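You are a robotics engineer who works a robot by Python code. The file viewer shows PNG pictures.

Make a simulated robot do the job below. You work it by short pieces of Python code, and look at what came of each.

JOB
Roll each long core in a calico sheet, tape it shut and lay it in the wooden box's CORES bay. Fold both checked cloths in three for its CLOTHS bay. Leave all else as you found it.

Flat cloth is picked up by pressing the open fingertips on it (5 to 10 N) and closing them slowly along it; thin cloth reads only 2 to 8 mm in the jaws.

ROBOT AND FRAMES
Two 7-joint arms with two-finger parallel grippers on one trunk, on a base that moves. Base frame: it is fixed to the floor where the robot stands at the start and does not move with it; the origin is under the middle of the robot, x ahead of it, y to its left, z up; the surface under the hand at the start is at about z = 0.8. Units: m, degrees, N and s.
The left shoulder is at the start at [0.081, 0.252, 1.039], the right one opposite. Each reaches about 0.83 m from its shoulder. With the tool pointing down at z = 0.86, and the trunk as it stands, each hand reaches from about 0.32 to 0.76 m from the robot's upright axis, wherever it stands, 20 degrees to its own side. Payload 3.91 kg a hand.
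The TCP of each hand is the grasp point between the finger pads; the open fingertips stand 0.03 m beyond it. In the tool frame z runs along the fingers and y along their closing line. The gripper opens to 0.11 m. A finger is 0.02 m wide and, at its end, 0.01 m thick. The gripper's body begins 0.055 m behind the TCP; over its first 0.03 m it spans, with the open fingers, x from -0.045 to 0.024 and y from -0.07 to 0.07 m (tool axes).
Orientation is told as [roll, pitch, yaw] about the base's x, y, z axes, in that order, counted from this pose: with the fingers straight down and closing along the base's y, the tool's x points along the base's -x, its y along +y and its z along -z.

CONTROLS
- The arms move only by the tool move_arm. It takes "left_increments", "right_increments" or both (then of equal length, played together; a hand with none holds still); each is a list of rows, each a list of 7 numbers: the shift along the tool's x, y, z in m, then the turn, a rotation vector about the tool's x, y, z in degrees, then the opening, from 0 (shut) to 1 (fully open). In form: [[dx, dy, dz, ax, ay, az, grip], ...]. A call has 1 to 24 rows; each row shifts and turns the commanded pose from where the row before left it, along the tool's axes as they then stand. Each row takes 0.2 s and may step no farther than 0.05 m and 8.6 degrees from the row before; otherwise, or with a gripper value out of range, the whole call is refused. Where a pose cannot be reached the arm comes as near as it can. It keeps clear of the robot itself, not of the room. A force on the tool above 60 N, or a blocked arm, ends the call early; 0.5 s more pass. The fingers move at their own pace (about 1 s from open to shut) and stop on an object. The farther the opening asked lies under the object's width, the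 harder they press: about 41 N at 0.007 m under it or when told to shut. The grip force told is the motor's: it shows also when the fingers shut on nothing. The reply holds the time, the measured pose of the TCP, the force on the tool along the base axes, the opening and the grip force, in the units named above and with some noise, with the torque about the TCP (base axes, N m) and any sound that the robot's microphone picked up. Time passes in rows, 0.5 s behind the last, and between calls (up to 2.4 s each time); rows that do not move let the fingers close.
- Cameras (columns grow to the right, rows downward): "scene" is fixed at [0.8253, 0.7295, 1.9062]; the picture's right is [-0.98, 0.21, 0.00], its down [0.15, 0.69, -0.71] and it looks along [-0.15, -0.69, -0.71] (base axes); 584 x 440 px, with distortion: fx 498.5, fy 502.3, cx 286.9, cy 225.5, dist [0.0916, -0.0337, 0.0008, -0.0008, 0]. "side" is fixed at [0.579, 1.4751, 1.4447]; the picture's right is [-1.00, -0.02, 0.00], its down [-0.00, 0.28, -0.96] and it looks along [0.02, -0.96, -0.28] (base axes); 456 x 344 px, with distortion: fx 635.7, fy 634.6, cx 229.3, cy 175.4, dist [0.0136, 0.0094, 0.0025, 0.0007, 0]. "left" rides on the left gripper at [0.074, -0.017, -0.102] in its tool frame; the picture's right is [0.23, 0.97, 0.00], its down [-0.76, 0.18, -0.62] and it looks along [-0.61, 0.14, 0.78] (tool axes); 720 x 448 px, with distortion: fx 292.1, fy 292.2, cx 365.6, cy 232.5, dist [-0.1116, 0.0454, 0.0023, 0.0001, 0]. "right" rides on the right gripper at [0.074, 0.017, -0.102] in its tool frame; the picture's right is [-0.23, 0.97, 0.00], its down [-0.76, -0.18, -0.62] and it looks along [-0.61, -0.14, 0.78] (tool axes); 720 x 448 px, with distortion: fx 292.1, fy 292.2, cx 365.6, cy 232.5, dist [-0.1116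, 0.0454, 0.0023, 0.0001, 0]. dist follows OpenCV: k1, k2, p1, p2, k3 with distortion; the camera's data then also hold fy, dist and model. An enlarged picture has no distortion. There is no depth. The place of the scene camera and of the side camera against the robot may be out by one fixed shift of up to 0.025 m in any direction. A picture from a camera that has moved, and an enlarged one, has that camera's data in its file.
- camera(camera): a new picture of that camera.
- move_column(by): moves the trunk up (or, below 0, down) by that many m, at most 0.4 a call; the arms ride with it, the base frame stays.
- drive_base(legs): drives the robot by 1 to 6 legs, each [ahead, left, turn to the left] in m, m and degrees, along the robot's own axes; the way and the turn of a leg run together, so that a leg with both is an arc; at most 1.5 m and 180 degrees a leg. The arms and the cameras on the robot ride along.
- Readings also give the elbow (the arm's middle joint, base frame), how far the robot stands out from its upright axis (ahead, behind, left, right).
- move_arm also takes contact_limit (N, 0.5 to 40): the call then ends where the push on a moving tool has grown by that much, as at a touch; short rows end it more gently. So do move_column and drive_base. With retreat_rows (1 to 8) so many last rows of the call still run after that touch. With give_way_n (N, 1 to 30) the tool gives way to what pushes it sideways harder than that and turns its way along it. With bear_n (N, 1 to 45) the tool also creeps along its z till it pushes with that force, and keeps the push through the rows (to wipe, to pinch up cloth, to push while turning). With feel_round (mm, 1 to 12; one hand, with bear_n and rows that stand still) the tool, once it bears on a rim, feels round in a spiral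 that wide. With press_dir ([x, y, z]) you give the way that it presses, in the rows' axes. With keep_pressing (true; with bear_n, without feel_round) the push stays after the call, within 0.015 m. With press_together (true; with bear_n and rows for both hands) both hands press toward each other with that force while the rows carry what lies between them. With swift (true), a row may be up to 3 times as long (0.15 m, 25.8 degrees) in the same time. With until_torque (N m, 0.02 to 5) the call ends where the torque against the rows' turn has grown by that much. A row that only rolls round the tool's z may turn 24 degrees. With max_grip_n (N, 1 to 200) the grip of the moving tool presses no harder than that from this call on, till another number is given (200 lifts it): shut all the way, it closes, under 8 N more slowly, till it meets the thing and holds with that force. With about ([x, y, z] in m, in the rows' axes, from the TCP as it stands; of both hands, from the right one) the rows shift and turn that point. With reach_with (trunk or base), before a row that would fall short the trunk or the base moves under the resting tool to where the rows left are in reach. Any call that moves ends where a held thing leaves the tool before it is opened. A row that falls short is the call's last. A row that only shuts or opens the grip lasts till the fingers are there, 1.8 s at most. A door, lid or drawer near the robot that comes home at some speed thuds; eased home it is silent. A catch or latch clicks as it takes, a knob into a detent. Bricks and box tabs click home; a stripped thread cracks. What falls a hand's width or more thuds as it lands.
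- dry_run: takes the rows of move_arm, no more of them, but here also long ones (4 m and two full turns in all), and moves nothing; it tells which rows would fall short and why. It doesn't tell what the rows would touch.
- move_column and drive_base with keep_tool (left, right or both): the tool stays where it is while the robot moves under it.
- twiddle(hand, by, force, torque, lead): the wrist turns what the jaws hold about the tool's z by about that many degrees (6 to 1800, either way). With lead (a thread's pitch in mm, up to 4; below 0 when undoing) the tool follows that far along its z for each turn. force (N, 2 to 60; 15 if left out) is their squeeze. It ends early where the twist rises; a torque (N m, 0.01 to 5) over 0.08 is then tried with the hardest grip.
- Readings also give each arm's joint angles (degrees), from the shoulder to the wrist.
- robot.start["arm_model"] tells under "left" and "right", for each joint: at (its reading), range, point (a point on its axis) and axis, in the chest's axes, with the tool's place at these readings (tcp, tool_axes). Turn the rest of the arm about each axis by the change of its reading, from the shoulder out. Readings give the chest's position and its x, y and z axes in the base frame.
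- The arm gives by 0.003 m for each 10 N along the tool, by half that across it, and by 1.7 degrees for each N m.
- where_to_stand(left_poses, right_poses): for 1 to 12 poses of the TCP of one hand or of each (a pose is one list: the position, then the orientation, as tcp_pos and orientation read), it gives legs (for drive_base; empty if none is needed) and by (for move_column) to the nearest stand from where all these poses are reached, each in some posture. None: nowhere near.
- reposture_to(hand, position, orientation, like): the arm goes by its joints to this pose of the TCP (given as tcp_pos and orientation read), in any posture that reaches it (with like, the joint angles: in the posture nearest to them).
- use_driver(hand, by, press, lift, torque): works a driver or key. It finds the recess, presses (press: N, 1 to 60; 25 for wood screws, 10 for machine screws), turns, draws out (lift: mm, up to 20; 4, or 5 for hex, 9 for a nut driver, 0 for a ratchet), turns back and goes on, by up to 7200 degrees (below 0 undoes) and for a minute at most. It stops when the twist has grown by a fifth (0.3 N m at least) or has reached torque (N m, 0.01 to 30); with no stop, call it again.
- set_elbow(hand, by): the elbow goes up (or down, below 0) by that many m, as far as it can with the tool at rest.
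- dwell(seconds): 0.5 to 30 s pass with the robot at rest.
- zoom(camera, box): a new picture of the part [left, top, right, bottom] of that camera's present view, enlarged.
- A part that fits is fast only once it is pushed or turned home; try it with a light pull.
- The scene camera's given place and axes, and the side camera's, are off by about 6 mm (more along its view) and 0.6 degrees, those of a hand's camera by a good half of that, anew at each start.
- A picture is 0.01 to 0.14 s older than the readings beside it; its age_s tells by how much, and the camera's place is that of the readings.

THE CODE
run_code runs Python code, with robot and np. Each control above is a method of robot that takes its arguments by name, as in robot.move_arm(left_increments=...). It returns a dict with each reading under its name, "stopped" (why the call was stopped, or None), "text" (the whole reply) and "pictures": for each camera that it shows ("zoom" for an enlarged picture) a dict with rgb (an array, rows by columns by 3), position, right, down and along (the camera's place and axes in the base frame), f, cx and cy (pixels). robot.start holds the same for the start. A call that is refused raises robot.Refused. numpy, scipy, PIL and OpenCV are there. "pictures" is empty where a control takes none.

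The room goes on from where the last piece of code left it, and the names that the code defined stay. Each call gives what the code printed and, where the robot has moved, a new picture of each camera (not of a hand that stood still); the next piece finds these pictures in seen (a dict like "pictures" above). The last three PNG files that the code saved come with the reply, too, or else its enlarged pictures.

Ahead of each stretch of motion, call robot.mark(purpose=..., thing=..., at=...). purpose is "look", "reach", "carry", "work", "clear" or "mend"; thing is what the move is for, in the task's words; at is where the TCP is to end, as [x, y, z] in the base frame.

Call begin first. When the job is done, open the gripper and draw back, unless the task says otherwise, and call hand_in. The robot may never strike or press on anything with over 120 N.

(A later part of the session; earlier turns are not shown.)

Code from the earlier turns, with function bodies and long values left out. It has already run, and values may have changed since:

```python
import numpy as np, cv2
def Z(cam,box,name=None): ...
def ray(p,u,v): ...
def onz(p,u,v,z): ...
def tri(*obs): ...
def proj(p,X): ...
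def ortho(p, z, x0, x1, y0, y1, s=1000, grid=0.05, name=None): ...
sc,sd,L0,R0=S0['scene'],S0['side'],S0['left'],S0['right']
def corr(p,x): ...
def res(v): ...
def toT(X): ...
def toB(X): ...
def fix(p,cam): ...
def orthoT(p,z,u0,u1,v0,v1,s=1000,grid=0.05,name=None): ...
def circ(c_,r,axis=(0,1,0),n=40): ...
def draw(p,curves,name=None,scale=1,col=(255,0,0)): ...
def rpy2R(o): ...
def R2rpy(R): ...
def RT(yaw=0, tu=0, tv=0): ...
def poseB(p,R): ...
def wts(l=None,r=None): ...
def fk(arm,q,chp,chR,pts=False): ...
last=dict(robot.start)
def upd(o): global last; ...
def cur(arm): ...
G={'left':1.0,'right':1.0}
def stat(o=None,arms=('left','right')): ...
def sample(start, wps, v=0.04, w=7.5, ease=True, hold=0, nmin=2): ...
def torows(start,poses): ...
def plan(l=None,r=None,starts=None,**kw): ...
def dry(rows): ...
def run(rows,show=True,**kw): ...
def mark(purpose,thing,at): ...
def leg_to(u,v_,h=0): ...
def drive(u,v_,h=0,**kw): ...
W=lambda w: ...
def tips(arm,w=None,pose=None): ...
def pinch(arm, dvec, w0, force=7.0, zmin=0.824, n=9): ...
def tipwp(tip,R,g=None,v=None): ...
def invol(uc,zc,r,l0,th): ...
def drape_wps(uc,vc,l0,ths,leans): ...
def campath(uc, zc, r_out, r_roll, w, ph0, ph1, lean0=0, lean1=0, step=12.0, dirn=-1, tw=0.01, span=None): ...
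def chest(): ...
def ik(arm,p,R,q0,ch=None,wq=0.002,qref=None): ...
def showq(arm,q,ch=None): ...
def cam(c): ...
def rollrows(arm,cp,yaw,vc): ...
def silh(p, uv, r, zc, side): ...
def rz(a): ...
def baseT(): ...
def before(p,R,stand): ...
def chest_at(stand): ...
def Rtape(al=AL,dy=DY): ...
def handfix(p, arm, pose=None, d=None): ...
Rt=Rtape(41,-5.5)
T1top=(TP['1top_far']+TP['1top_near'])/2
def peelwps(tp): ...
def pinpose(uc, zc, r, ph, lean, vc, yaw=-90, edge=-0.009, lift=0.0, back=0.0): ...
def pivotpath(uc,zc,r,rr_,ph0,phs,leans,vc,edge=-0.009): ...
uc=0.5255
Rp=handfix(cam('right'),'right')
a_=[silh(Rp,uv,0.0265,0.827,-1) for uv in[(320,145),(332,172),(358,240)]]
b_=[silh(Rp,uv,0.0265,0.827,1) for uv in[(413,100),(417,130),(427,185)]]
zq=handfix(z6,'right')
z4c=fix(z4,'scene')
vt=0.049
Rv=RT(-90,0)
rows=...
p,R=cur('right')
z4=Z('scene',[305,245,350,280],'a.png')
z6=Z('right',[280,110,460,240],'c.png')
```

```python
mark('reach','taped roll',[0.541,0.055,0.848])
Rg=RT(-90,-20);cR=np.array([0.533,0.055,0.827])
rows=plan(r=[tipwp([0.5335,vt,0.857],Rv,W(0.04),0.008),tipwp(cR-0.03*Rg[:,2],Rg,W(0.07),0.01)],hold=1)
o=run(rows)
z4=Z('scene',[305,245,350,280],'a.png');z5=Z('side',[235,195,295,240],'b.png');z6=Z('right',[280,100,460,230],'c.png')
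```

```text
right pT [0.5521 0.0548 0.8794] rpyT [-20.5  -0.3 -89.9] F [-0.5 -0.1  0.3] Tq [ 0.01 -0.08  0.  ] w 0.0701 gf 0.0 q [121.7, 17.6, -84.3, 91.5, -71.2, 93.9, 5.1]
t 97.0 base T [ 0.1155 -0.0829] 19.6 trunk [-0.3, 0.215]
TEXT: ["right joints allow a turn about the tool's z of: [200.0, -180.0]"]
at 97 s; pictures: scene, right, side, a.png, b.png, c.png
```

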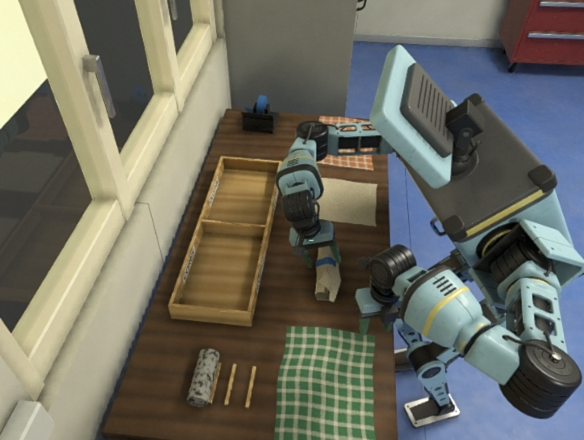

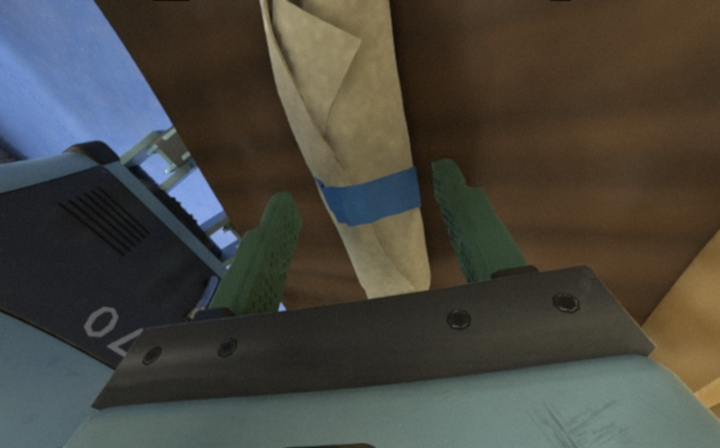

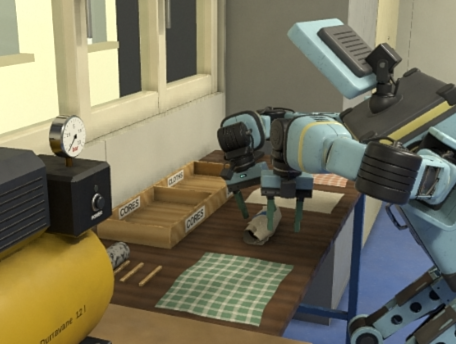

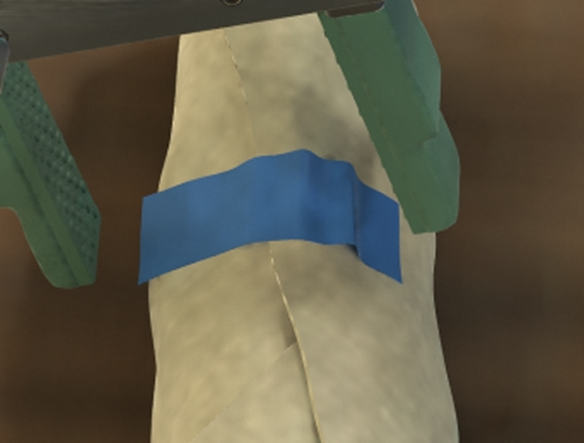

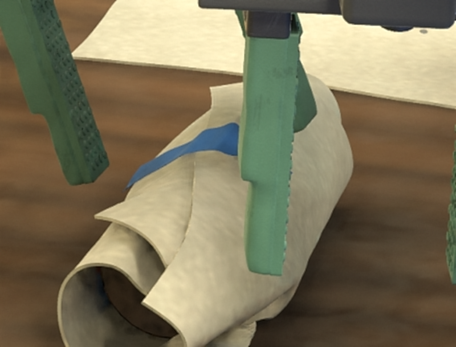

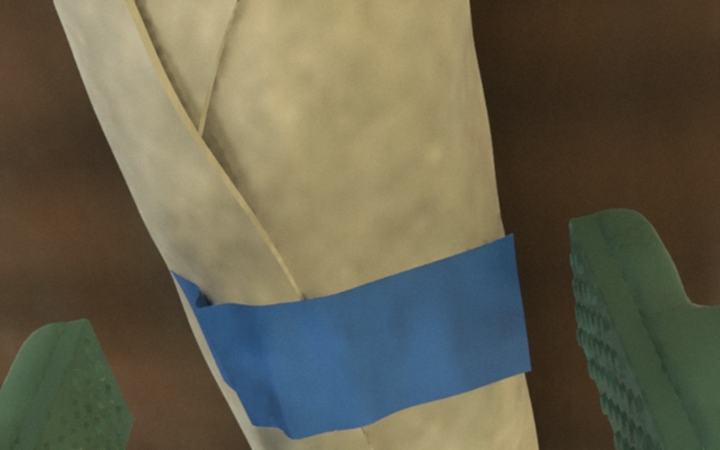

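```python
rows=plan(r=[tipwp(cR+0.007*Rg[:,2],Rg,W(0.069))],v=0.015)
rows['right']+=[[0,0,0,0,0,0,W(0.04)],[0,0,0,0,0,0,W(0.04)]]
o=run(rows,max_grip_n=25)
if not o['stopped'] and 0.045<last['right_gripper_width']<0.062:
    mark('carry','taped roll',[0.855,0.083,0.86])
    rows=plan(r=[(cur('right')[0]+[0.002,0,0.03],RT(-90,-17),None,0.015),([0.60,0.04,0.935],RT(-80,0),None)],v=0.03)
    o=run(rows)
    z4=Z('scene',[270,205,370,290],'a.png');z5=Z('side',[195,170,295,245],'b.png')
```

```text
right pT [0.541  0.0548 0.8477] rpyT [-20.    0.2 -90. ] F [-0.3  0.2  0.2] Tq [-0.   -0.05  0.02] w 0.0521 gf 24.3 q [118.9, 18.0, -86.0, 94.3, -74.5, 90.5, 6.4]
t 99.1 base T [ 0.1155 -0.0829] 19.6 trunk [-0.3, 0.215]
TEXT: ["right joints allow a turn about the tool's z of: [200.0, -180.0]"]
right pT [0.599  0.041  0.9356] rpyT [  0.2   0.  -80.1] F [-0.2 -0.2 -5.9] Tq [ 0.05 -0.03  0.  ] w 0.0511 gf 24.4 q [130.6, 19.7, -84.9, 96.2, -82.6, 96.7, -2.8]
t 101.5 base T [ 0.1155 -0.0829] 19.6 trunk [-0.3, 0.215]
TEXT: ["right joints allow a turn about the tool's z of: [180.0, -170.0]"]
at 102 s; pictures: scene, right, side, a.png, b.png
```

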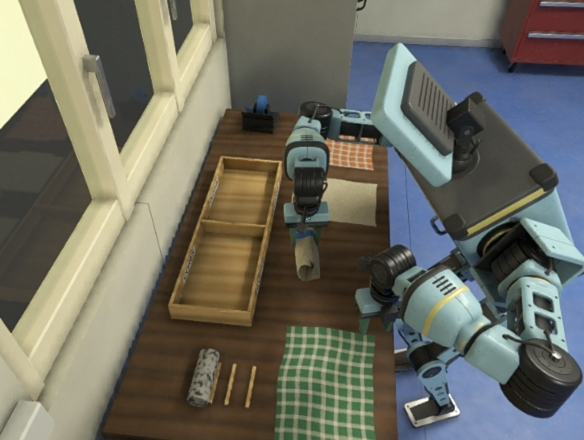

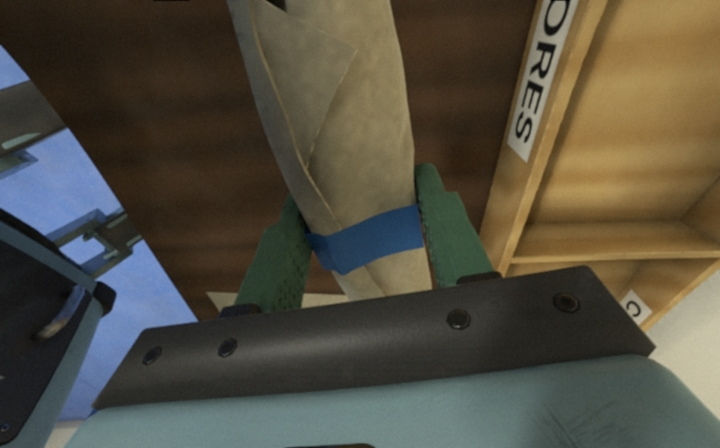

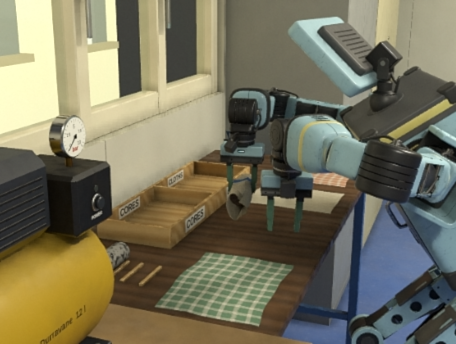

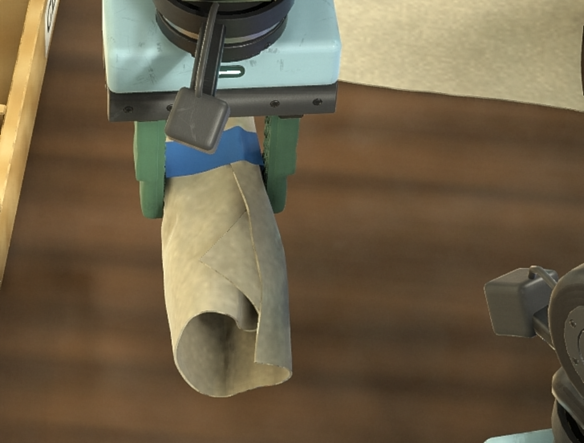

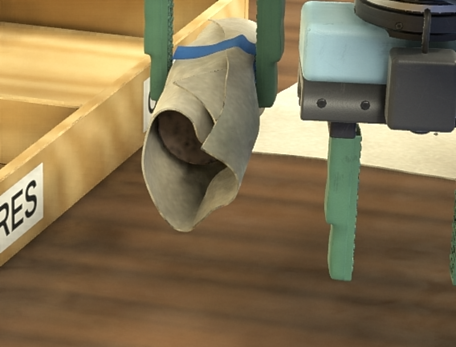

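```python
o=drive(0.185,0.06,5)
def cwp(c_,R,g=None,v=None,d=0.007): return tipwp(np.array(c_,float)+d*R[:,2],R,g,v)
rows=plan(r=[cwp([0.76,0.075,0.925],RT(-92,5)),cwp([0.848,0.083,0.91],RT(-90,10)),cwp([0.858,0.083,0.856],RT(-90,10),None,0.02)],
          l=[([0.78,0.405,0.945],RT(91,2),W(0.068)),([0.797,0.413,0.905],RT(90,0),W(0.068),0.02)],v=0.03)
d=dry(rows)
if not o['stopped'] and 'every row' in d['text']:
    o=run(rows)
    z4=Z('scene',[150,205,290,325],'a.png')
    Lp=handfix(cam('left'),'left');draw(Lp,tips('left')+[circ([0.797,v_,0.825],0.024) for v_ in(0.353,0.473)],'b.png',scale=2)
```

```text
left pT [0.5659 0.3506 0.9402] rpyT [-2.1  0.2 95.1] F [-0.2 -0.1 -0.1] Tq [ 0.   -0.03  0.  ] w 0.0484 gf 0.1 q [152.1, 60.6, -105.4, 129.0, -75.0, 87.9, -23.8]
right pT [0.6853 0.0574 0.9359] rpyT [  0.1   0.  -94.6] F [-0.3 -0.1 -6.1] Tq [ 0.04 -0.04  0.01] w 0.0511 gf 24.1 q [130.6, 19.8, -84.9, 96.3, -82.5, 96.7, -2.9]
t 107.6 base T [0.1875 0.0561] 5.4 trunk [-0.304, 0.21]
dry 11 rows: every row is in reach
left pT [0.7974 0.4137 0.9041] rpyT [-0.3  0.2 90. ] F [ 0.   0.  -0.1] Tq [ 0.01 -0.02 -0.01] w 0.0673 gf 0.1 q [137.2, 36.2, -105.9, 67.9, -76.8, 86.8, -65.6]
right pT [0.8552 0.0836 0.879 ] rpyT [ 10.1   0.1 -90. ] F [-0.2  0.3 -5.8] Tq [-0.01 -0.03 -0.02] w 0.0512 gf 24.9 q [125.9, 4.6, -90.1, 54.3, -96.3, 85.8, -34.7]
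t 110.9 base T [0.1876 0.0561] 5.4 trunk [-0.304, 0.21]
TEXT: ["left joints allow a turn about the tool's z of: [100.0, -240.0]", "right joints allow a turn about the tool's z of: [210.0, -130.0]"]
at 111 s; pictures: scene, right, left, side, a.png, b.png
```

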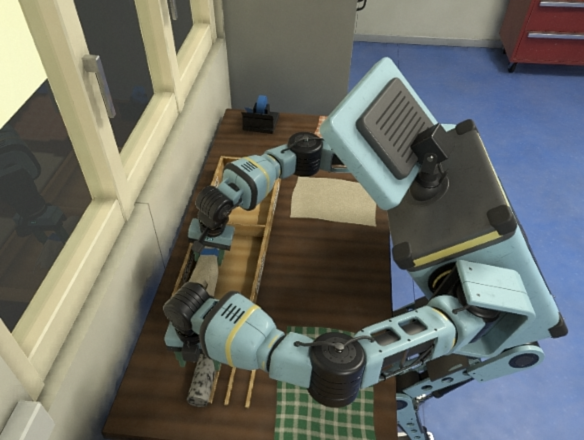

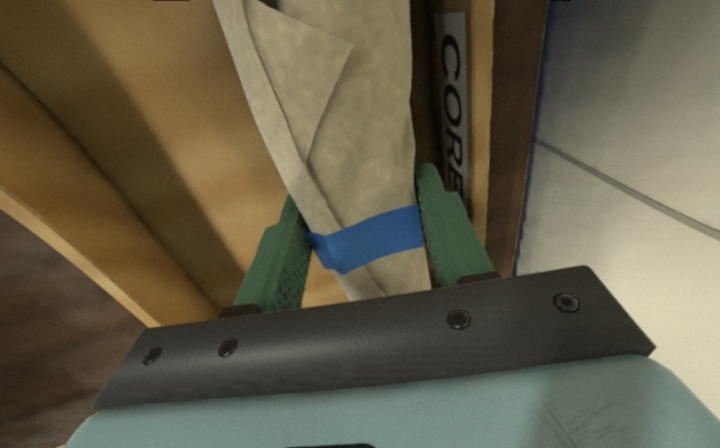

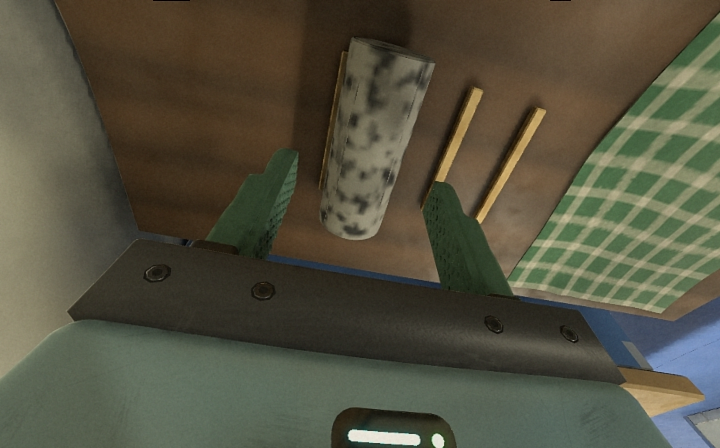

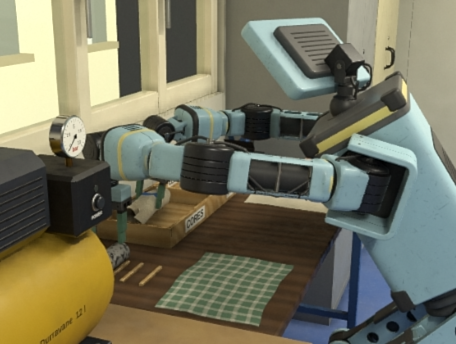

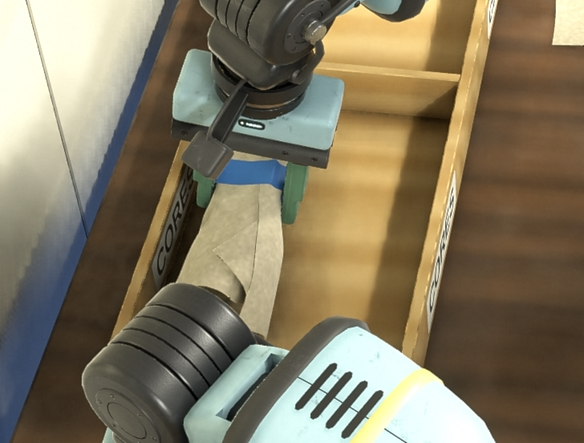

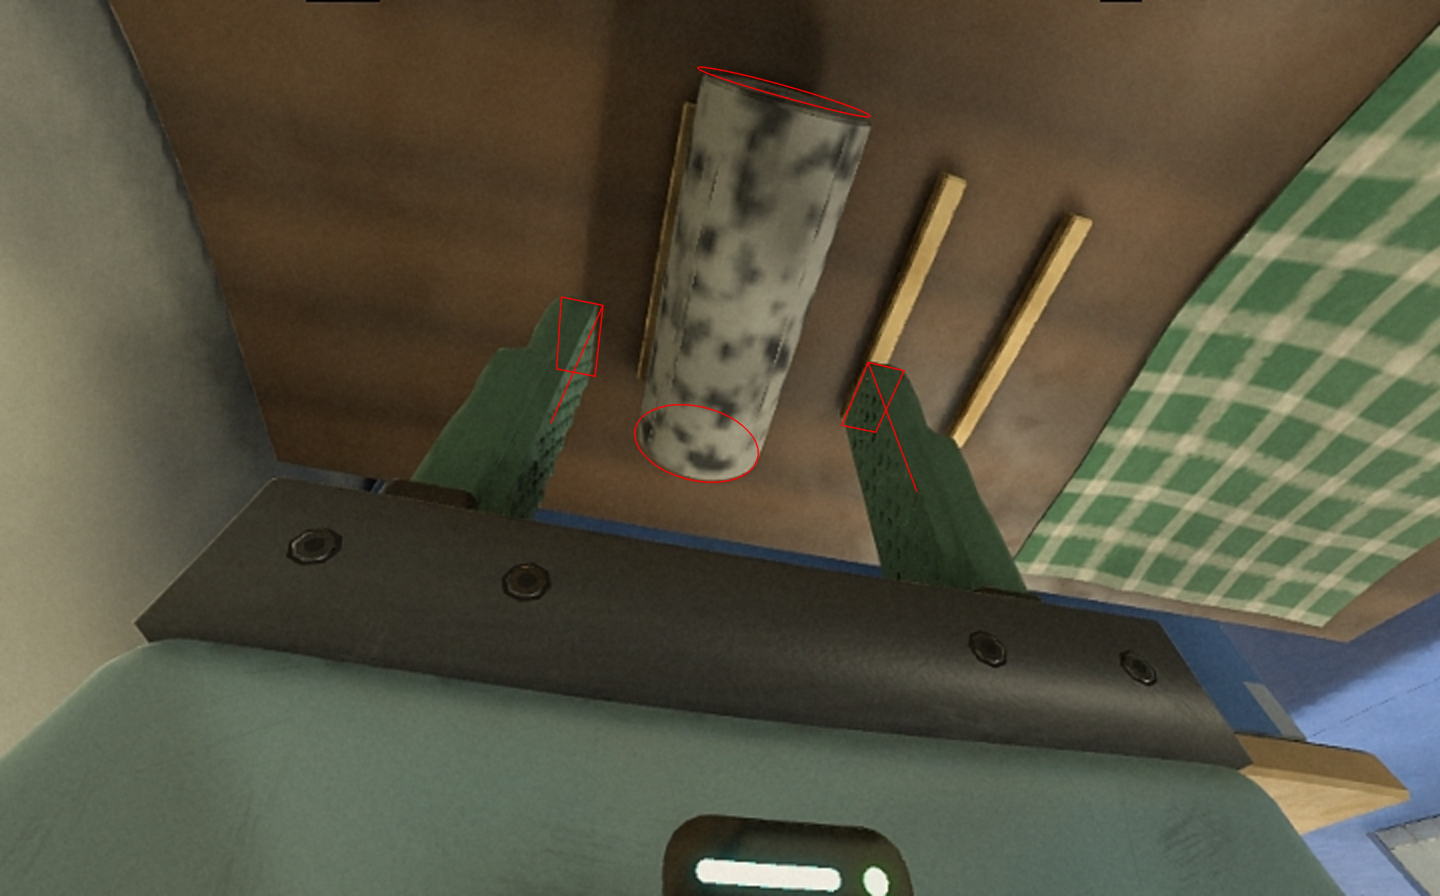

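```python
rows=plan(r=[cwp([0.858,0.083,0.826],RT(-90,10))],v=0.004,ease=False)
o=run(rows,contact_limit=4.0)
if o['stopped']:
    p,R=cur('right')
    rows=plan(r=[(p+[0,0,-0.0012],R,None)],ease=False)
    rows['right']+=[[0,0,0,0,0,0,W(0.053)],[0,0,0,0,0,0,W(0.058)],[0,0,0,0,0,0,W(0.065)]]
    o=run(rows)
    mark('reach','grey core',[0.7965,0.414,0.842])
    p,R=cur('right')
    rows=plan(r=[(p-0.05*R[:,2],R,W(0.066),0.02),([0.76,0.0,0.965],RT(-88,6),W(0.05))],l=[([0.7965,0.414,0.842],RT(90),W(0.067))],v=0.03)
    rows['left']+=[[0,0,0,0,0,0,W(0.036)]];rows['right']+=[[0,0,0,0,0,0,W(0.05)]]
    o=run(rows,max_grip_n=40)
    z4=Z('scene',[150,205,290,325],'a.png')
```

```text
STOPPED: stopped in row 6 (right hand): the force on the tool changed by as much as was asked; the commanded pose now lies on the row's line, as far along as the tool got
right pT [0.855  0.0826 0.8648] rpyT [ 10.1   0.  -90. ] F [ 0.2 -0.3 -5.3] Tq [ 0.04 -0.02  0.  ] w 0.0512 gf 24.7 q [124.7, 4.8, -90.6, 54.7, -97.0, 84.6, -34.4]
t 115.5 base T [0.1876 0.0561] 5.4 trunk [-0.304, 0.21]
TEXT: ["right joints allow a turn about the tool's z of: [210.0, -130.0]", "stopped in row 6 (right hand): the force on the tool changed by as much as was asked; the commanded pose now lies on the row's line, as far along as the tool got"]
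right pT [0.8547 0.0828 0.8632] rpyT [  9.7   0.1 -90. ] F [ 0.1 -0.2 -0.2] Tq [0.02 0.01 0.01] w 0.0653 gf 0.2 q [124.5, 4.7, -90.5, 54.3, -96.8, 84.6, -34.7]
t 117.2 base T [0.1876 0.0561] 5.4 trunk [-0.304, 0.21]
TEXT: ["right joints allow a turn about the tool's z of: [210.0, -130.0]"]
left pT [0.7964 0.4142 0.8418] rpyT [-0.3  0.2 90.1] F [0.7 0.  0.2] Tq [ 0.04 -0.03  0.  ] w 0.0473 gf 41.4 q [131.3, 36.6, -106.7, 68.8, -79.6, 80.9, -64.9]
right pT [0.759  0.0005 0.9644] rpyT [  6.2  -0.6 -88. ] F [ 0.1 -0.3 -0.4] Tq [ 0.03  0.   -0.01] w 0.0512 gf 0.2 q [132.8, 25.3, -84.2, 88.9, -87.6, 98.1, -22.9]
t 119.7 base T [0.1876 0.0561] 5.4 trunk [-0.304, 0.21]
TEXT: ["left joints allow a turn about the tool's z of: [100.0, -240.0]", "right joints allow a turn about the tool's z of: [190.0, -140.0]"]
at 120 s; pictures: scene, right, left, side, a.png
```

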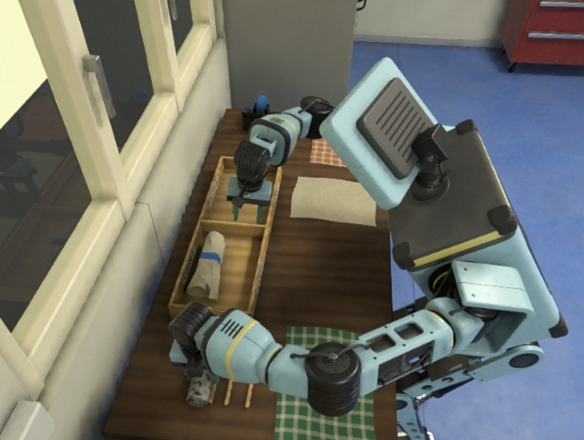

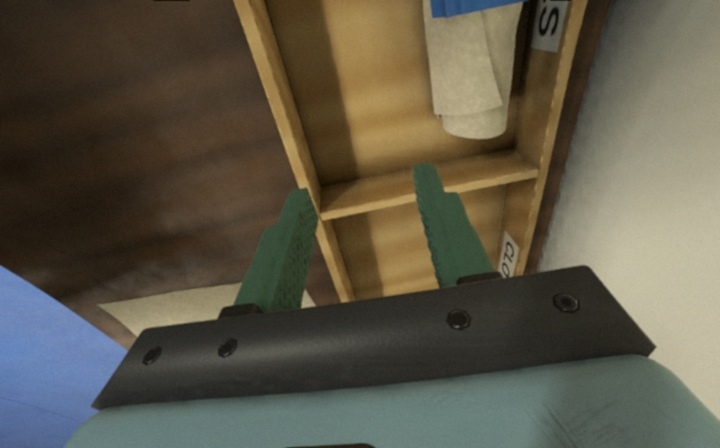

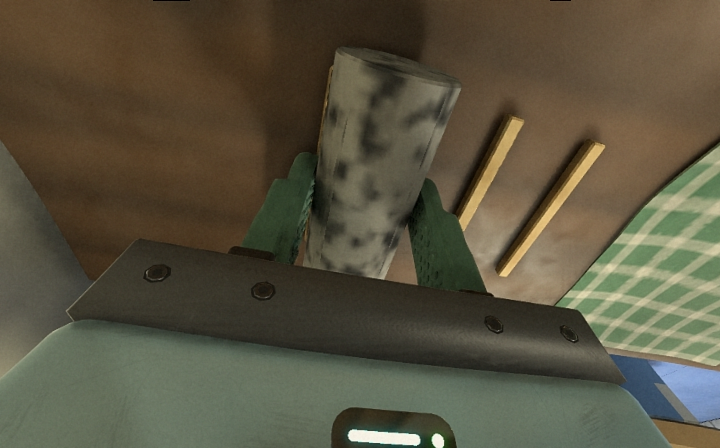

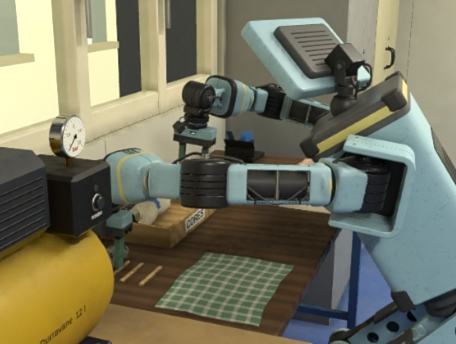

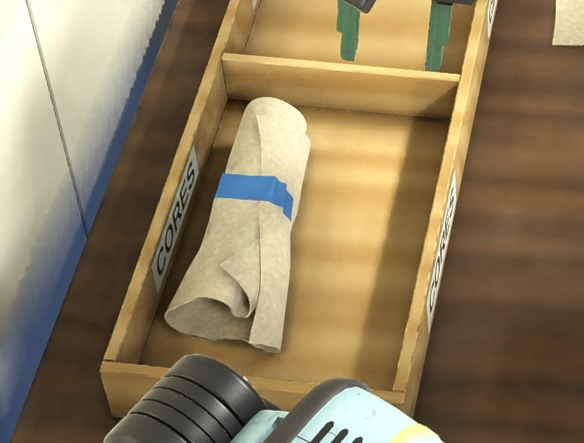

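```python
za=Z('side',[280,150,456,344],'a.png');zb=Z('scene',[300,0,460,170],'b.png')
for uv in[(327,322),(352,305),(300,319)]: print('side floor',uv,toT(onz(fix(sd,'side'),*uv,0.0)))
```

```text
side floor (327, 322) [ 0.5218 -0.9421  0.    ]
side floor (352, 305) [ 0.444 -1.14   0.   ]
side floor (300, 319) [ 0.6405 -0.9245  0.    ]
at 120 s; pictures: a.png, b.png
```

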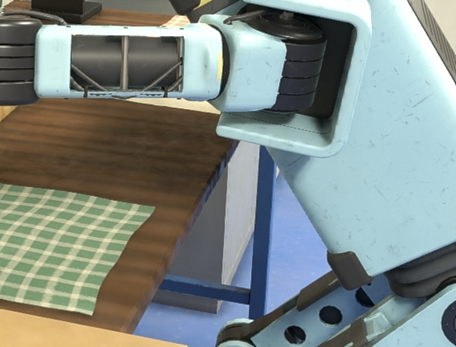

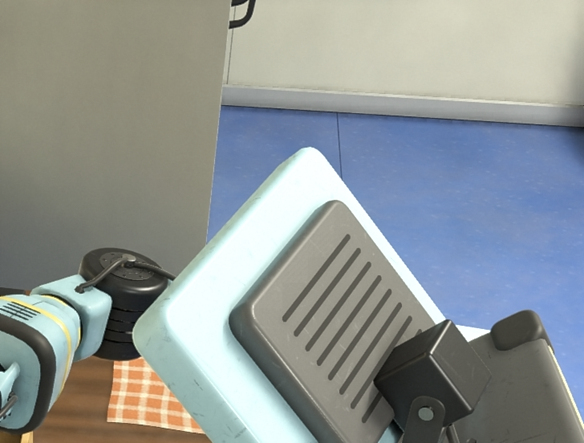

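```python
SB=(0.10,-0.39,28);vB=-0.262
ch=chest_at(SB)
q=np.array(last['left_joint angles'])
for nm,w_ in{'place':([0.515,vB,0.843],RT(90)),'pinch':([0.64,vB,0.833],RT(90)),'drape':tipwp([0.484,vB,0.8443],RT(90,48))}.items():
    q,e=ik('left',np.array(w_[0]),w_[1],q,ch);print(nm,round(e,3),showq('left',q,ch))
q=np.array(last['right_joint angles'])
for nm,w_ in{'park':([0.69,-0.45,0.97],RT(-90)),'pin':tipwp([0.553,vB,0.842],RT(-90,-12)),'end':tipwp([0.41,vB,0.848],RT(-90,0)),'shift':tipwp([0.635,vB,0.822],RT(-90,23)),'apply':tipwp([0.583,vB,0.857],RT(-90,45)),'T1':tipwp(T1top+0.015*Rt[:,2],Rt)}.items():
    q,e=ik('right',np.array(w_[0]),w_[1],q,ch);print(nm,round(e,3),showq('right',q,ch))
pl,Rl=before([0.515,vB,0.925],RT(90),SB);pr,Rr=before([0.69,-0.46,0.97],RT(-90),SB);print(pl,R2rpy(Rl),pr,R2rpy(Rr))
rows=plan(l=[([0.795,0.412,0.895],RT(90),None,0.03),([0.75,0.32,0.93],RT(85),None),(pl,Rl,None)],r=[(pr,Rr,W(0.02))],v=0.04)
d=dry(rows)
```

```text
place 0.001 q [ 133.   -1. -102.   93.  -81.   78.  -26.] elbow [ 0.356 -0.004  1.094] wrist [ 0.515 -0.262  1.033] tcp [ 0.515 -0.262  0.843] lean nan
pinch 0.002 q [ 127.  -17. -102.   50.  -79.   83.  -52.] elbow [ 0.383 -0.095  1.057] wrist [ 0.64  -0.262  1.023] tcp [ 0.64  -0.262  0.833] lean nan
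drape 0.002 q [ 118.    9.  -97.  134. -147.   95.    6.] elbow [0.333 0.046 1.005] wrist [ 0.321 -0.262  0.991] tcp [ 0.462 -0.262  0.864] lean 48
park 0.0 q [134.  60. -83. 105. -81. 104. -16.] elbow [ 0.581 -0.728  1.08 ] wrist [ 0.69 -0.45  1.16] tcp [ 0.69 -0.45  0.97] lean nan
pin 0.0 q [122.  32. -86. 104. -78.  91.  10.] elbow [ 0.621 -0.569  1.04 ] wrist [ 0.599 -0.262  1.057] tcp [ 0.559 -0.262  0.871] lean 12
end 0.001 q [127.  20. -88. 128. -86.  91.  46.] elbow [ 0.611 -0.496  1.063] wrist [ 0.41  -0.262  1.068] tcp [ 0.41  -0.262  0.878] lean nan
shift 0.0 q [ 131.   30. -102.  112. -109.   88.   21.] elbow [ 0.619 -0.558  1.076] wrist [ 0.549 -0.262  1.025] tcp [ 0.623 -0.262  0.85 ] lean 23
apply 0.001 q [ 135.   19. -106.  126. -121.  106.   43.] elbow [ 0.607 -0.498  1.097] wrist [ 0.428 -0.262  1.013] tcp [ 0.562 -0.262  0.878] lean 45
T1 0.002 q [ 136.   38. -113.   51. -103.  113.   39.] elbow [ 0.615 -0.605  1.094] wrist [ 0.873 -0.435  1.077] tcp [ 0.861 -0.559  0.933] lean 41
[0.62   0.0148 0.925 ] [ 0.   0.  67.4] [ 0.7054 -0.2353  0.97  ] [   0.     0.  -112.6]
dry 14 rows: every row is in reach
at 120 s; pictures: scene, side
```

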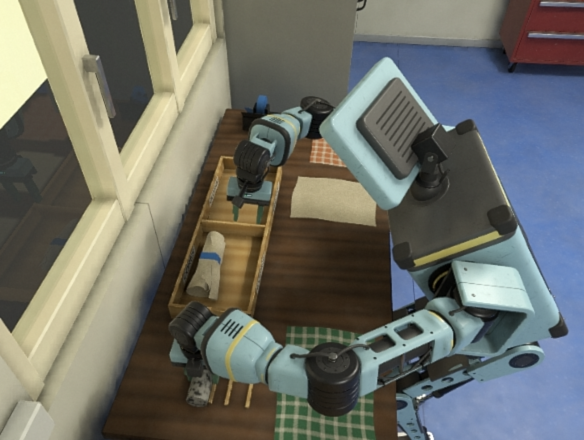

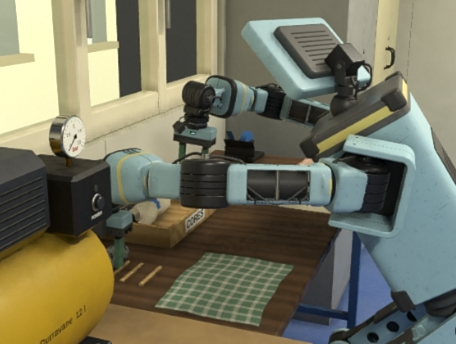

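```python
SB=(0.10,-0.395,25)
pl,Rl=before([0.515,vB,0.925],RT(90),SB);pr,Rr=before([0.69,-0.49,0.97],RT(-90),SB)
mark('carry','grey core',[0.515,vB,0.843])
rows=plan(l=[([0.795,0.412,0.895],RT(90),None,0.03),([0.75,0.32,0.93],RT(85),None),(pl,Rl,None)],r=[(pr,Rr,W(0.02))],v=0.04)
o=run(rows)
if not o['stopped']:
    o=drive(*SB)
    rows=plan(l=[([0.515,vB,0.862],RT(90),None)],v=0.02)
    o=run(rows)
    z1=Z('side',[235,165,355,255],'a.png')
```

```text
left pT [0.623  0.0416 0.9243] rpyT [ 0.3 -0.3 70.3] F [-0.3 -0.2 -5.4] Tq [ 0.04 -0.06  0.  ] w 0.0473 gf 41.0 q [142.6, 4.1, -98.3, 95.2, -71.3, 82.2, -26.6]
right pT [ 0.712  -0.2312  0.969 ] rpyT [   0.     0.5 -109.5] F [-0.2  0.  -0.2] Tq [-0.   -0.02  0.01] w 0.0212 gf 0.1 q [132.8, 60.7, -82.0, 104.4, -81.1, 104.0, -20.0]
t 123.0 base T [0.1876 0.0561] 5.4 trunk [-0.304, 0.21]
TEXT: ["left joints allow a turn about the tool's z of: [140.0, -220.0]", "right joints allow a turn about the tool's z of: [190.0, -150.0]"]
left pT [ 0.515  -0.2666  0.9249] rpyT [ 0.3 -0.3 90. ] F [ 0.2  0.4 -5.6] Tq [-0.04  0.01 -0.01] w 0.0473 gf 40.6 q [142.6, 4.2, -98.2, 95.2, -71.2, 82.3, -26.7]
right pT [ 0.6898 -0.4948  0.969 ] rpyT [  0.    0.5 -89.9] F [0.1 0.  0. ] Tq [0.01 0.01 0.  ] w 0.0212 gf 0.0 q [132.8, 60.7, -82.0, 104.5, -81.1, 104.0, -19.9]
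t 127.2 base T [ 0.0969 -0.3993] 24.9 trunk [-0.304, 0.21]
left pT [ 0.5146 -0.263   0.8619] rpyT [ 0.3  0.1 90. ] F [ 0.3  0.1 -5.5] Tq [-0.01  0.03  0.  ] w 0.0473 gf 40.7 q [136.9, 4.4, -102.7, 97.1, -77.4, 77.1, -25.3]
t 128.7 base T [ 0.0969 -0.3997] 24.9 trunk [-0.304, 0.21]
TEXT: ["left joints allow a turn about the tool's z of: [140.0, -210.0]"]
at 129 s; pictures: scene, right, left, side, a.png
```

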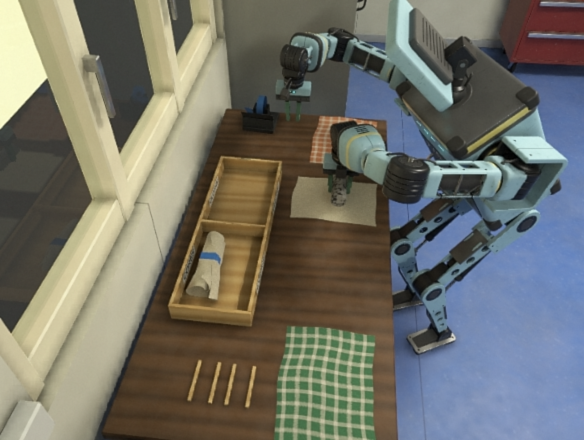

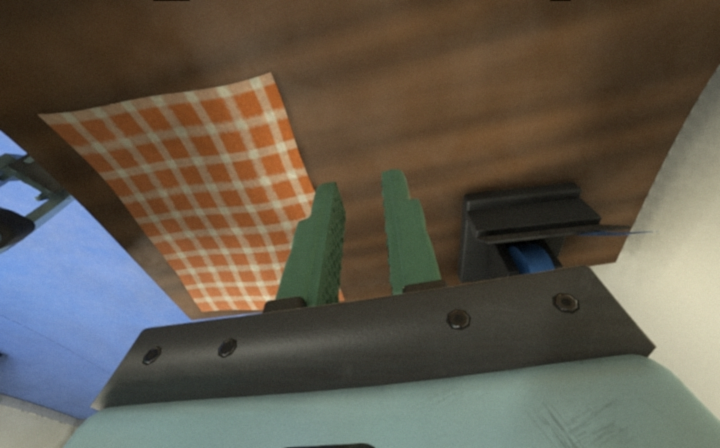

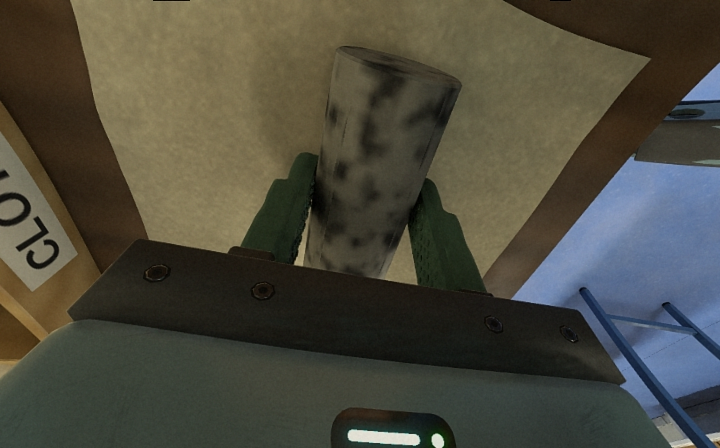

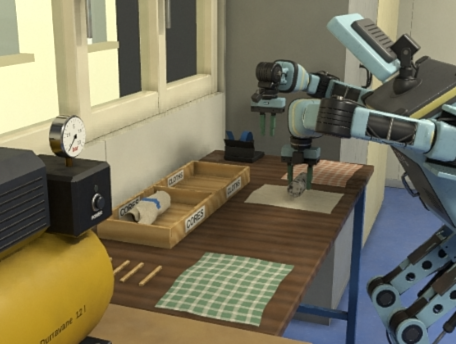

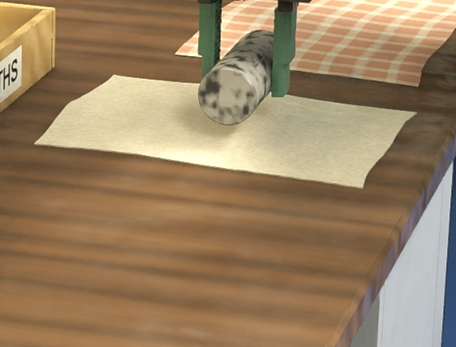

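```python
Lp=handfix(seen['left'],'left')
print('nearR',toT(onz(Lp,650,59,0.802)),'edge',toT(onz(Lp,503,1,0.802)),'far',[toT(onz(Lp,*x,0.802)) for x in[(70,1),(98,112),(146,235)]],'core end',toT(onz(Lp,399,66,0.844)))
rows=plan(l=[([0.515,-0.263,0.838],RT(90),None)],v=0.0035,ease=False)
o=run(rows,contact_limit=4.0)
if o['stopped']:
    p,R=cur('left')
    rows=plan(l=[(p+[0,0,-0.0015],RT(90),None)],ease=False)
    rows['left']+=[[0,0,0,0,0,0,W(0.047)],[0,0,0,0,0,0,W(0.052)],[0,0,0,0,0,0,W(0.062)]]
    o=run(rows)
    vB=-0.263
    mark('reach','far edge of the calico sheet',[0.640,vB,0.832])
    rows=plan(l=[([0.517,vB,0.885],RT(90),W(0.062),0.025),([0.56,vB,0.90],RT(90),W(0.05)),([0.632,vB,0.875],RT(90),W(0.034)),([0.641,vB,0.843],RT(90),W(0.034),0.02)],v=0.03)
    d=dry(rows)
    if 'every row' in d['text']: o=run(rows)
```

```text
nearR [ 0.3874 -0.3507  0.802 ] edge [ 0.4714 -0.3539  0.802 ] far [array([ 0.6599, -0.3086,  0.802 ]), array([ 0.6667, -0.2599,  0.802 ]), array([ 0.6606, -0.1706,  0.802 ])] core end [ 0.5152 -0.321   0.844 ]
STOPPED: stopped in row 7 (left hand): the force on the tool changed by as much as was asked; the commanded pose now lies on the row's line, as far along as the tool got
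left pT [ 0.5151 -0.2628  0.8422] rpyT [-0.2  0.  90. ] F [ 0.1  0.3 -5.1] Tq [-0.04  0.02  0.  ] w 0.0473 gf 40.7 q [135.2, 4.1, -104.2, 97.3, -79.8, 75.4, -24.5]
t 130.7 base T [ 0.0969 -0.3997] 24.9 trunk [-0.305, 0.21]
TEXT: ["left joints allow a turn about the tool's z of: [140.0, -210.0]", "stopped in row 7 (left hand): the force on the tool changed by as much as was asked; the commanded pose now lies on the row's line, as far along as the tool got"]
left pT [ 0.5155 -0.2627  0.8412] rpyT [-0.3  0.1 90. ] F [ 0.3 -0.1  0.3] Tq [0.02 0.02 0.  ] w 0.0623 gf 0.0 q [135.0, 4.1, -104.3, 97.3, -80.0, 75.3, -24.6]
t 132.2 base T [ 0.0969 -0.3997] 24.9 trunk [-0.305, 0.21]
TEXT: ["left joints allow a turn about the tool's z of: [140.0, -210.0]"]
dry 9 rows: every row is in reach
left pT [ 0.6412 -0.263   0.8413] rpyT [ 0.3 -0.1 90. ] F [0.2 0.4 0.1] Tq [-0.03  0.01 -0.01] w 0.0341 gf 0.0 q [129.1, -10.9, -102.5, 56.6, -77.7, 82.2, -49.0]
t 134.4 base T [ 0.0969 -0.3997] 24.9 trunk [-0.305, 0.21]
TEXT: ["left joints allow a turn about the tool's z of: [120.0, -90.0]"]
at 134 s; pictures: scene, left, side
```

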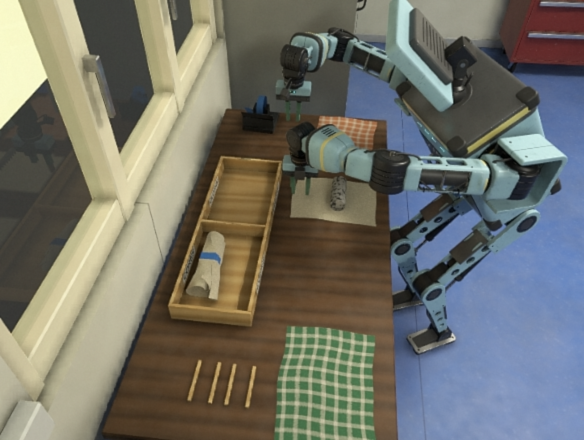

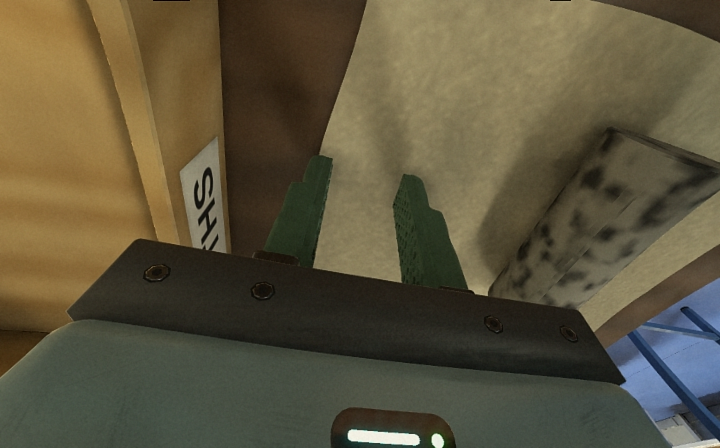

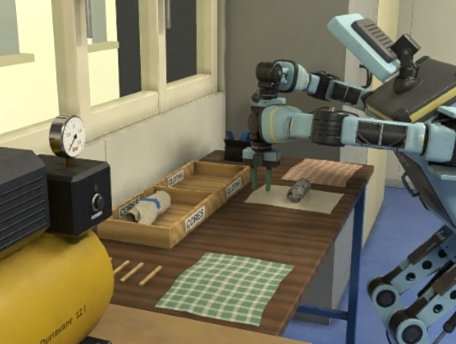

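```python
Lp=handfix(seen['left'],'left');print([toT(onz(Lp,*x,0.802)) for x in[(367,1),(338,90),(321,150)]],[silh(Lp,uv,0.024,0.8266,1) for uv in[(608,130),(550,208),(495,285)]])
o=pinch('left',[-0.015,0,0],0.034)
if 0.0012<last['left_gripper_width']<0.009:
    uc=0.515
    p,R=cur('left');l0=p[0]-uc
    ths=[12,30,55,80,110,140,170,195];leans=[0,0,3,8,18,30,41,48];ls=[l0-0.002]*4+[l0,l0+0.004,l0+0.005,l0+0.005]
    wp=[drape_wps(uc,vB,l_,[th],[ln])[0] for l_,th,ln in zip(ls,ths,leans)]
    mark('work','calico sheet',wp[-1][0])
    rows=plan(l=wp,r=[([0.63,-0.44,0.955],RT(-90,-10),W(0.02))],v=0.013,w=4.5)
    d=dry(rows)
    if 'every row' in d['text']:
        o=run(rows)
    z1=Z('side',[255,160,345,228],'a.png');z2=Z('scene',[300,160,390,235],'b.png')
```

```text
[array([ 0.6576, -0.3382,  0.802 ]), array([ 0.6626, -0.3025,  0.802 ]), array([ 0.666, -0.272,  0.802])] [(np.float64(0.5169), np.float64(-0.319)), (np.float64(0.5178), np.float64(-0.272)), (np.float64(0.5168), np.float64(-0.206))]
STOPPED: stopped in row 6 (left hand): the force on the tool changed by as much as was asked; the commanded pose now lies on the row's line, as far along as the tool got
left pT [ 0.6409 -0.2628  0.833 ] rpyT [ 0.1 -0.2 90. ] F [0.5 0.1 1.1] Tq [0.02 0.01 0.  ] w 0.0341 gf 0.8 q [128.3, -10.9, -102.9, 56.7, -78.3, 81.4, -48.9]
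t 136.1 base T [ 0.0969 -0.3997] 24.9 trunk [-0.305, 0.21]
TEXT: ["left joints allow a turn about the tool's z of: [120.0, -120.0]", "stopped in row 6 (left hand): the force on the tool changed by as much as was asked; the commanded pose now lies on the row's line, as far along as the tool got"]
left pT [ 0.6266 -0.2629  0.8323] rpyT [-0.   0.1 90.1] F [1.4 0.7 8.7] Tq [-0.05 -0.02  0.  ] w 0.0021 gf 23.0 q [128.9, -8.3, -102.9, 62.9, -78.7, 80.4, -45.3]
t 139.1 base T [ 0.0969 -0.3997] 24.9 trunk [-0.305, 0.21]
TEXT: ["left joints allow a turn about the tool's z of: [120.0, -190.0]"]
dry 21 rows: every row is in reach
left pT [ 0.4559 -0.2628  0.8611] rpyT [-47.9  -0.3  90. ] F [1.6 1.  0.5] Tq [-0.08  0.13 -0.1 ] w 0.002 gf 23.2 q [140.6, 6.4, -114.2, 137.9, -141.2, 81.4, 29.2]
right pT [ 0.6299 -0.4395  0.9546] rpyT [ -9.8  -0.1 -90. ] F [ 0.1 -0.2  0.3] Tq [ 0.02 -0.    0.01] w 0.0212 gf 0.0 q [130.4, 53.7, -82.2, 107.4, -71.9, 103.3, -8.0]
t 143.8 base T [ 0.0968 -0.3997] 24.9 trunk [-0.305, 0.21]
TEXT: ["left joints allow a turn about the tool's z of: [90.0, -190.0]", "right joints allow a turn about the tool's z of: [180.0, -160.0]"]
at 144 s; pictures: scene, right, left, side, a.png, b.png
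```

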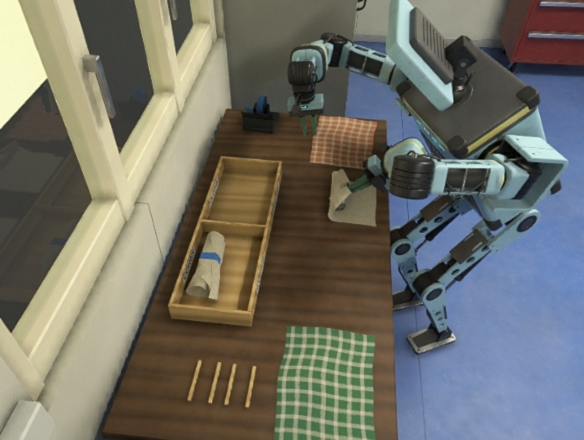

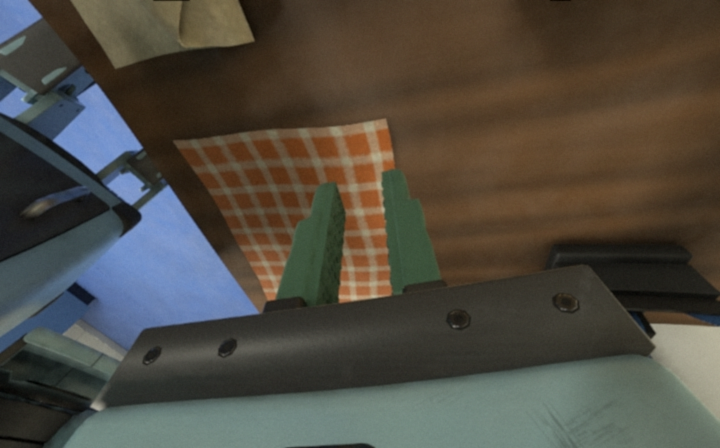

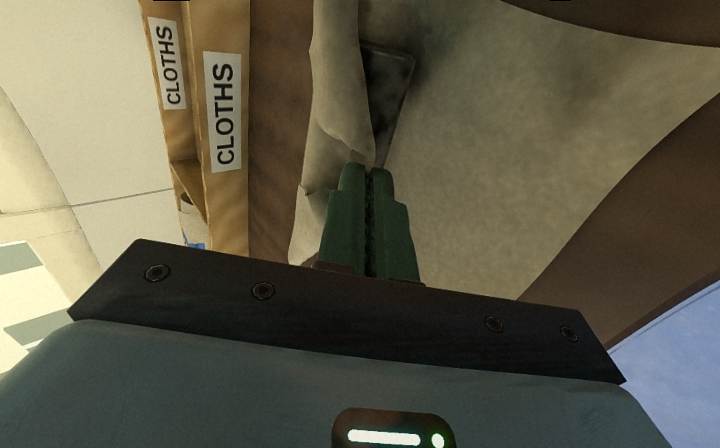

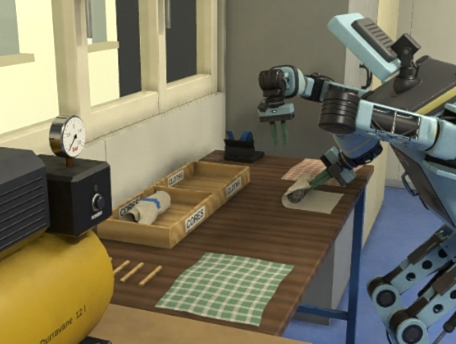

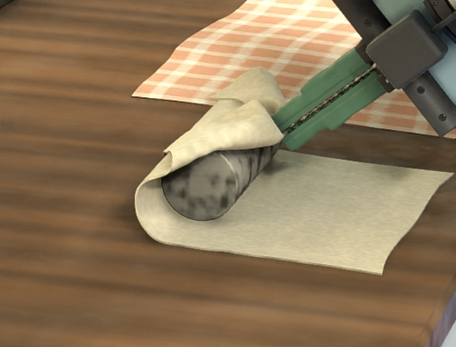

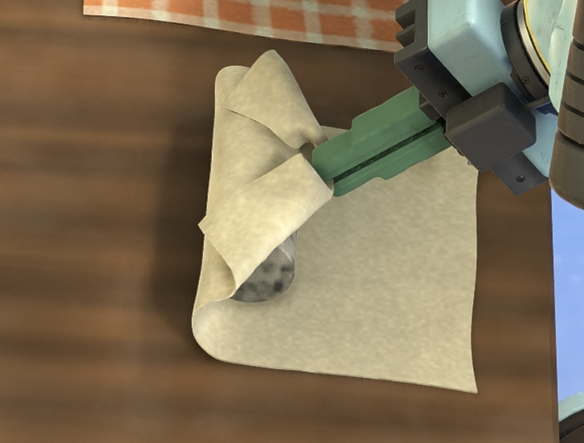

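```python
z1c=fix(z1,'side');print('core end',toT(tri((z1c,199,184),(fix(z2,'scene'),263,277))[0]))
cp=campath(0.515,0.8266,0.0265,0.0265,0.0195,-46,36,-12,0,step=9,tw=0.0085)
t0=np.array([cp[0,0]-0.001,vB,cp[0,1]]);Rp_=RT(-90,-12)
mark('reach','calico sheet on the core',tipwp(t0,Rp_)[0])
rows=plan(r=[tipwp(t0+[0.018,-0.03,0.07],Rp_,W(0.0195)),tipwp(t0+[0.008,0,0.035],Rp_,None,0.02),tipwp(t0+[0.004,0,0.012],Rp_,None,0.012)],v=0.03)
d=dry(rows)
if 'every row' in d['text']:
    o=run(rows)
    mark('work','calico sheet on the core',tipwp(t0,Rp_)[0])
    rows=plan(r=[tipwp(t0+[-0.0015,0,-0.005],Rp_,None,0.003)],ease=False)
    o=run(rows,contact_limit=4.0)
    p,R=cur('right');print('tip',p+0.03*R[:,2],t0)
    if o['stopped']: o=run({'right':[[0,0,0,0,0,0,G['right']]]*2},bear_n=4.0,keep_pressing=True)
    z1=Z('side',[255,160,345,228],'a.png')
    p,R=cur('left');tp=p+0.03*R[:,2]
    wl=[tipwp(tp+[-0.003,0,0],RT(90,48),W(0.016),0.003),tipwp(tp+[-0.014,0,-0.003],RT(90,43),W(0.028),0.008),tipwp([0.459,vB+0.042,0.84],RT(90,29,9),W(0.03),0.02),tipwp([0.463,vB+0.10,0.86],RT(90,14,9),W(0.035),0.03),([0.47,vB+0.27,0.95],RT(95,0),W(0.05))]
    rowsL=plan(l=wl,v=0.035);d=dry(rowsL)
```

```text
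core end [ 0.5111 -0.2036  0.8256]
dry 11 rows: every row is in reach
right pT [ 0.5611 -0.2628  0.8834] rpyT [-12.1   0.3 -90. ] F [-0.   0.1  0.3] Tq [-0.01 -0.01  0.01] w 0.0212 gf 0.1 q [125.0, 26.3, -86.7, 98.5, -76.2, 91.8, 7.9]
t 146.2 base T [ 0.0969 -0.3997] 24.9 trunk [-0.3, 0.214]
TEXT: ["right joints allow a turn about the tool's z of: [170.0, -180.0]"]
STOPPED: stopped in row 7 (right hand): the force on the tool changed by as much as was asked; the commanded pose now lies on the row's line, as far along as the tool got
right pT [ 0.5581 -0.2632  0.8709] rpyT [-12.1   0.2 -90.1] F [-0.1 -0.1  0.3] Tq [ 0.02 -0.02  0.01] w 0.0212 gf 0.1 q [123.9, 26.3, -87.3, 99.2, -77.4, 90.9, 8.4]
t 148.1 base T [ 0.0968 -0.3997] 24.9 trunk [-0.3, 0.214]
TEXT: ["right joints allow a turn about the tool's z of: [190.0, -180.0]", "stopped in row 7 (right hand): the force on the tool changed by as much as was asked; the commanded pose now lies on the row's line, as far along as the tool got"]
tip [ 0.5519 -0.2631  0.8416] [ 0.5509 -0.263   0.8412]
right pT [ 0.5577 -0.263   0.8706] rpyT [-12.    0.2 -90.1] F [ 1.5 -0.2  3.6] Tq [0.02 0.05 0.  ] w 0.0212 gf 0.1 q [123.8, 26.3, -87.3, 99.4, -77.5, 90.8, 8.5]
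t 148.7 base T [ 0.0969 -0.3997] 24.9 trunk [-0.3, 0.214]
TEXT: ["right joints allow a turn about the tool's z of: [190.0, -180.0]"]
dry 13 rows: every row is in reach
at 149 s; pictures: scene, right, side, a.png
```

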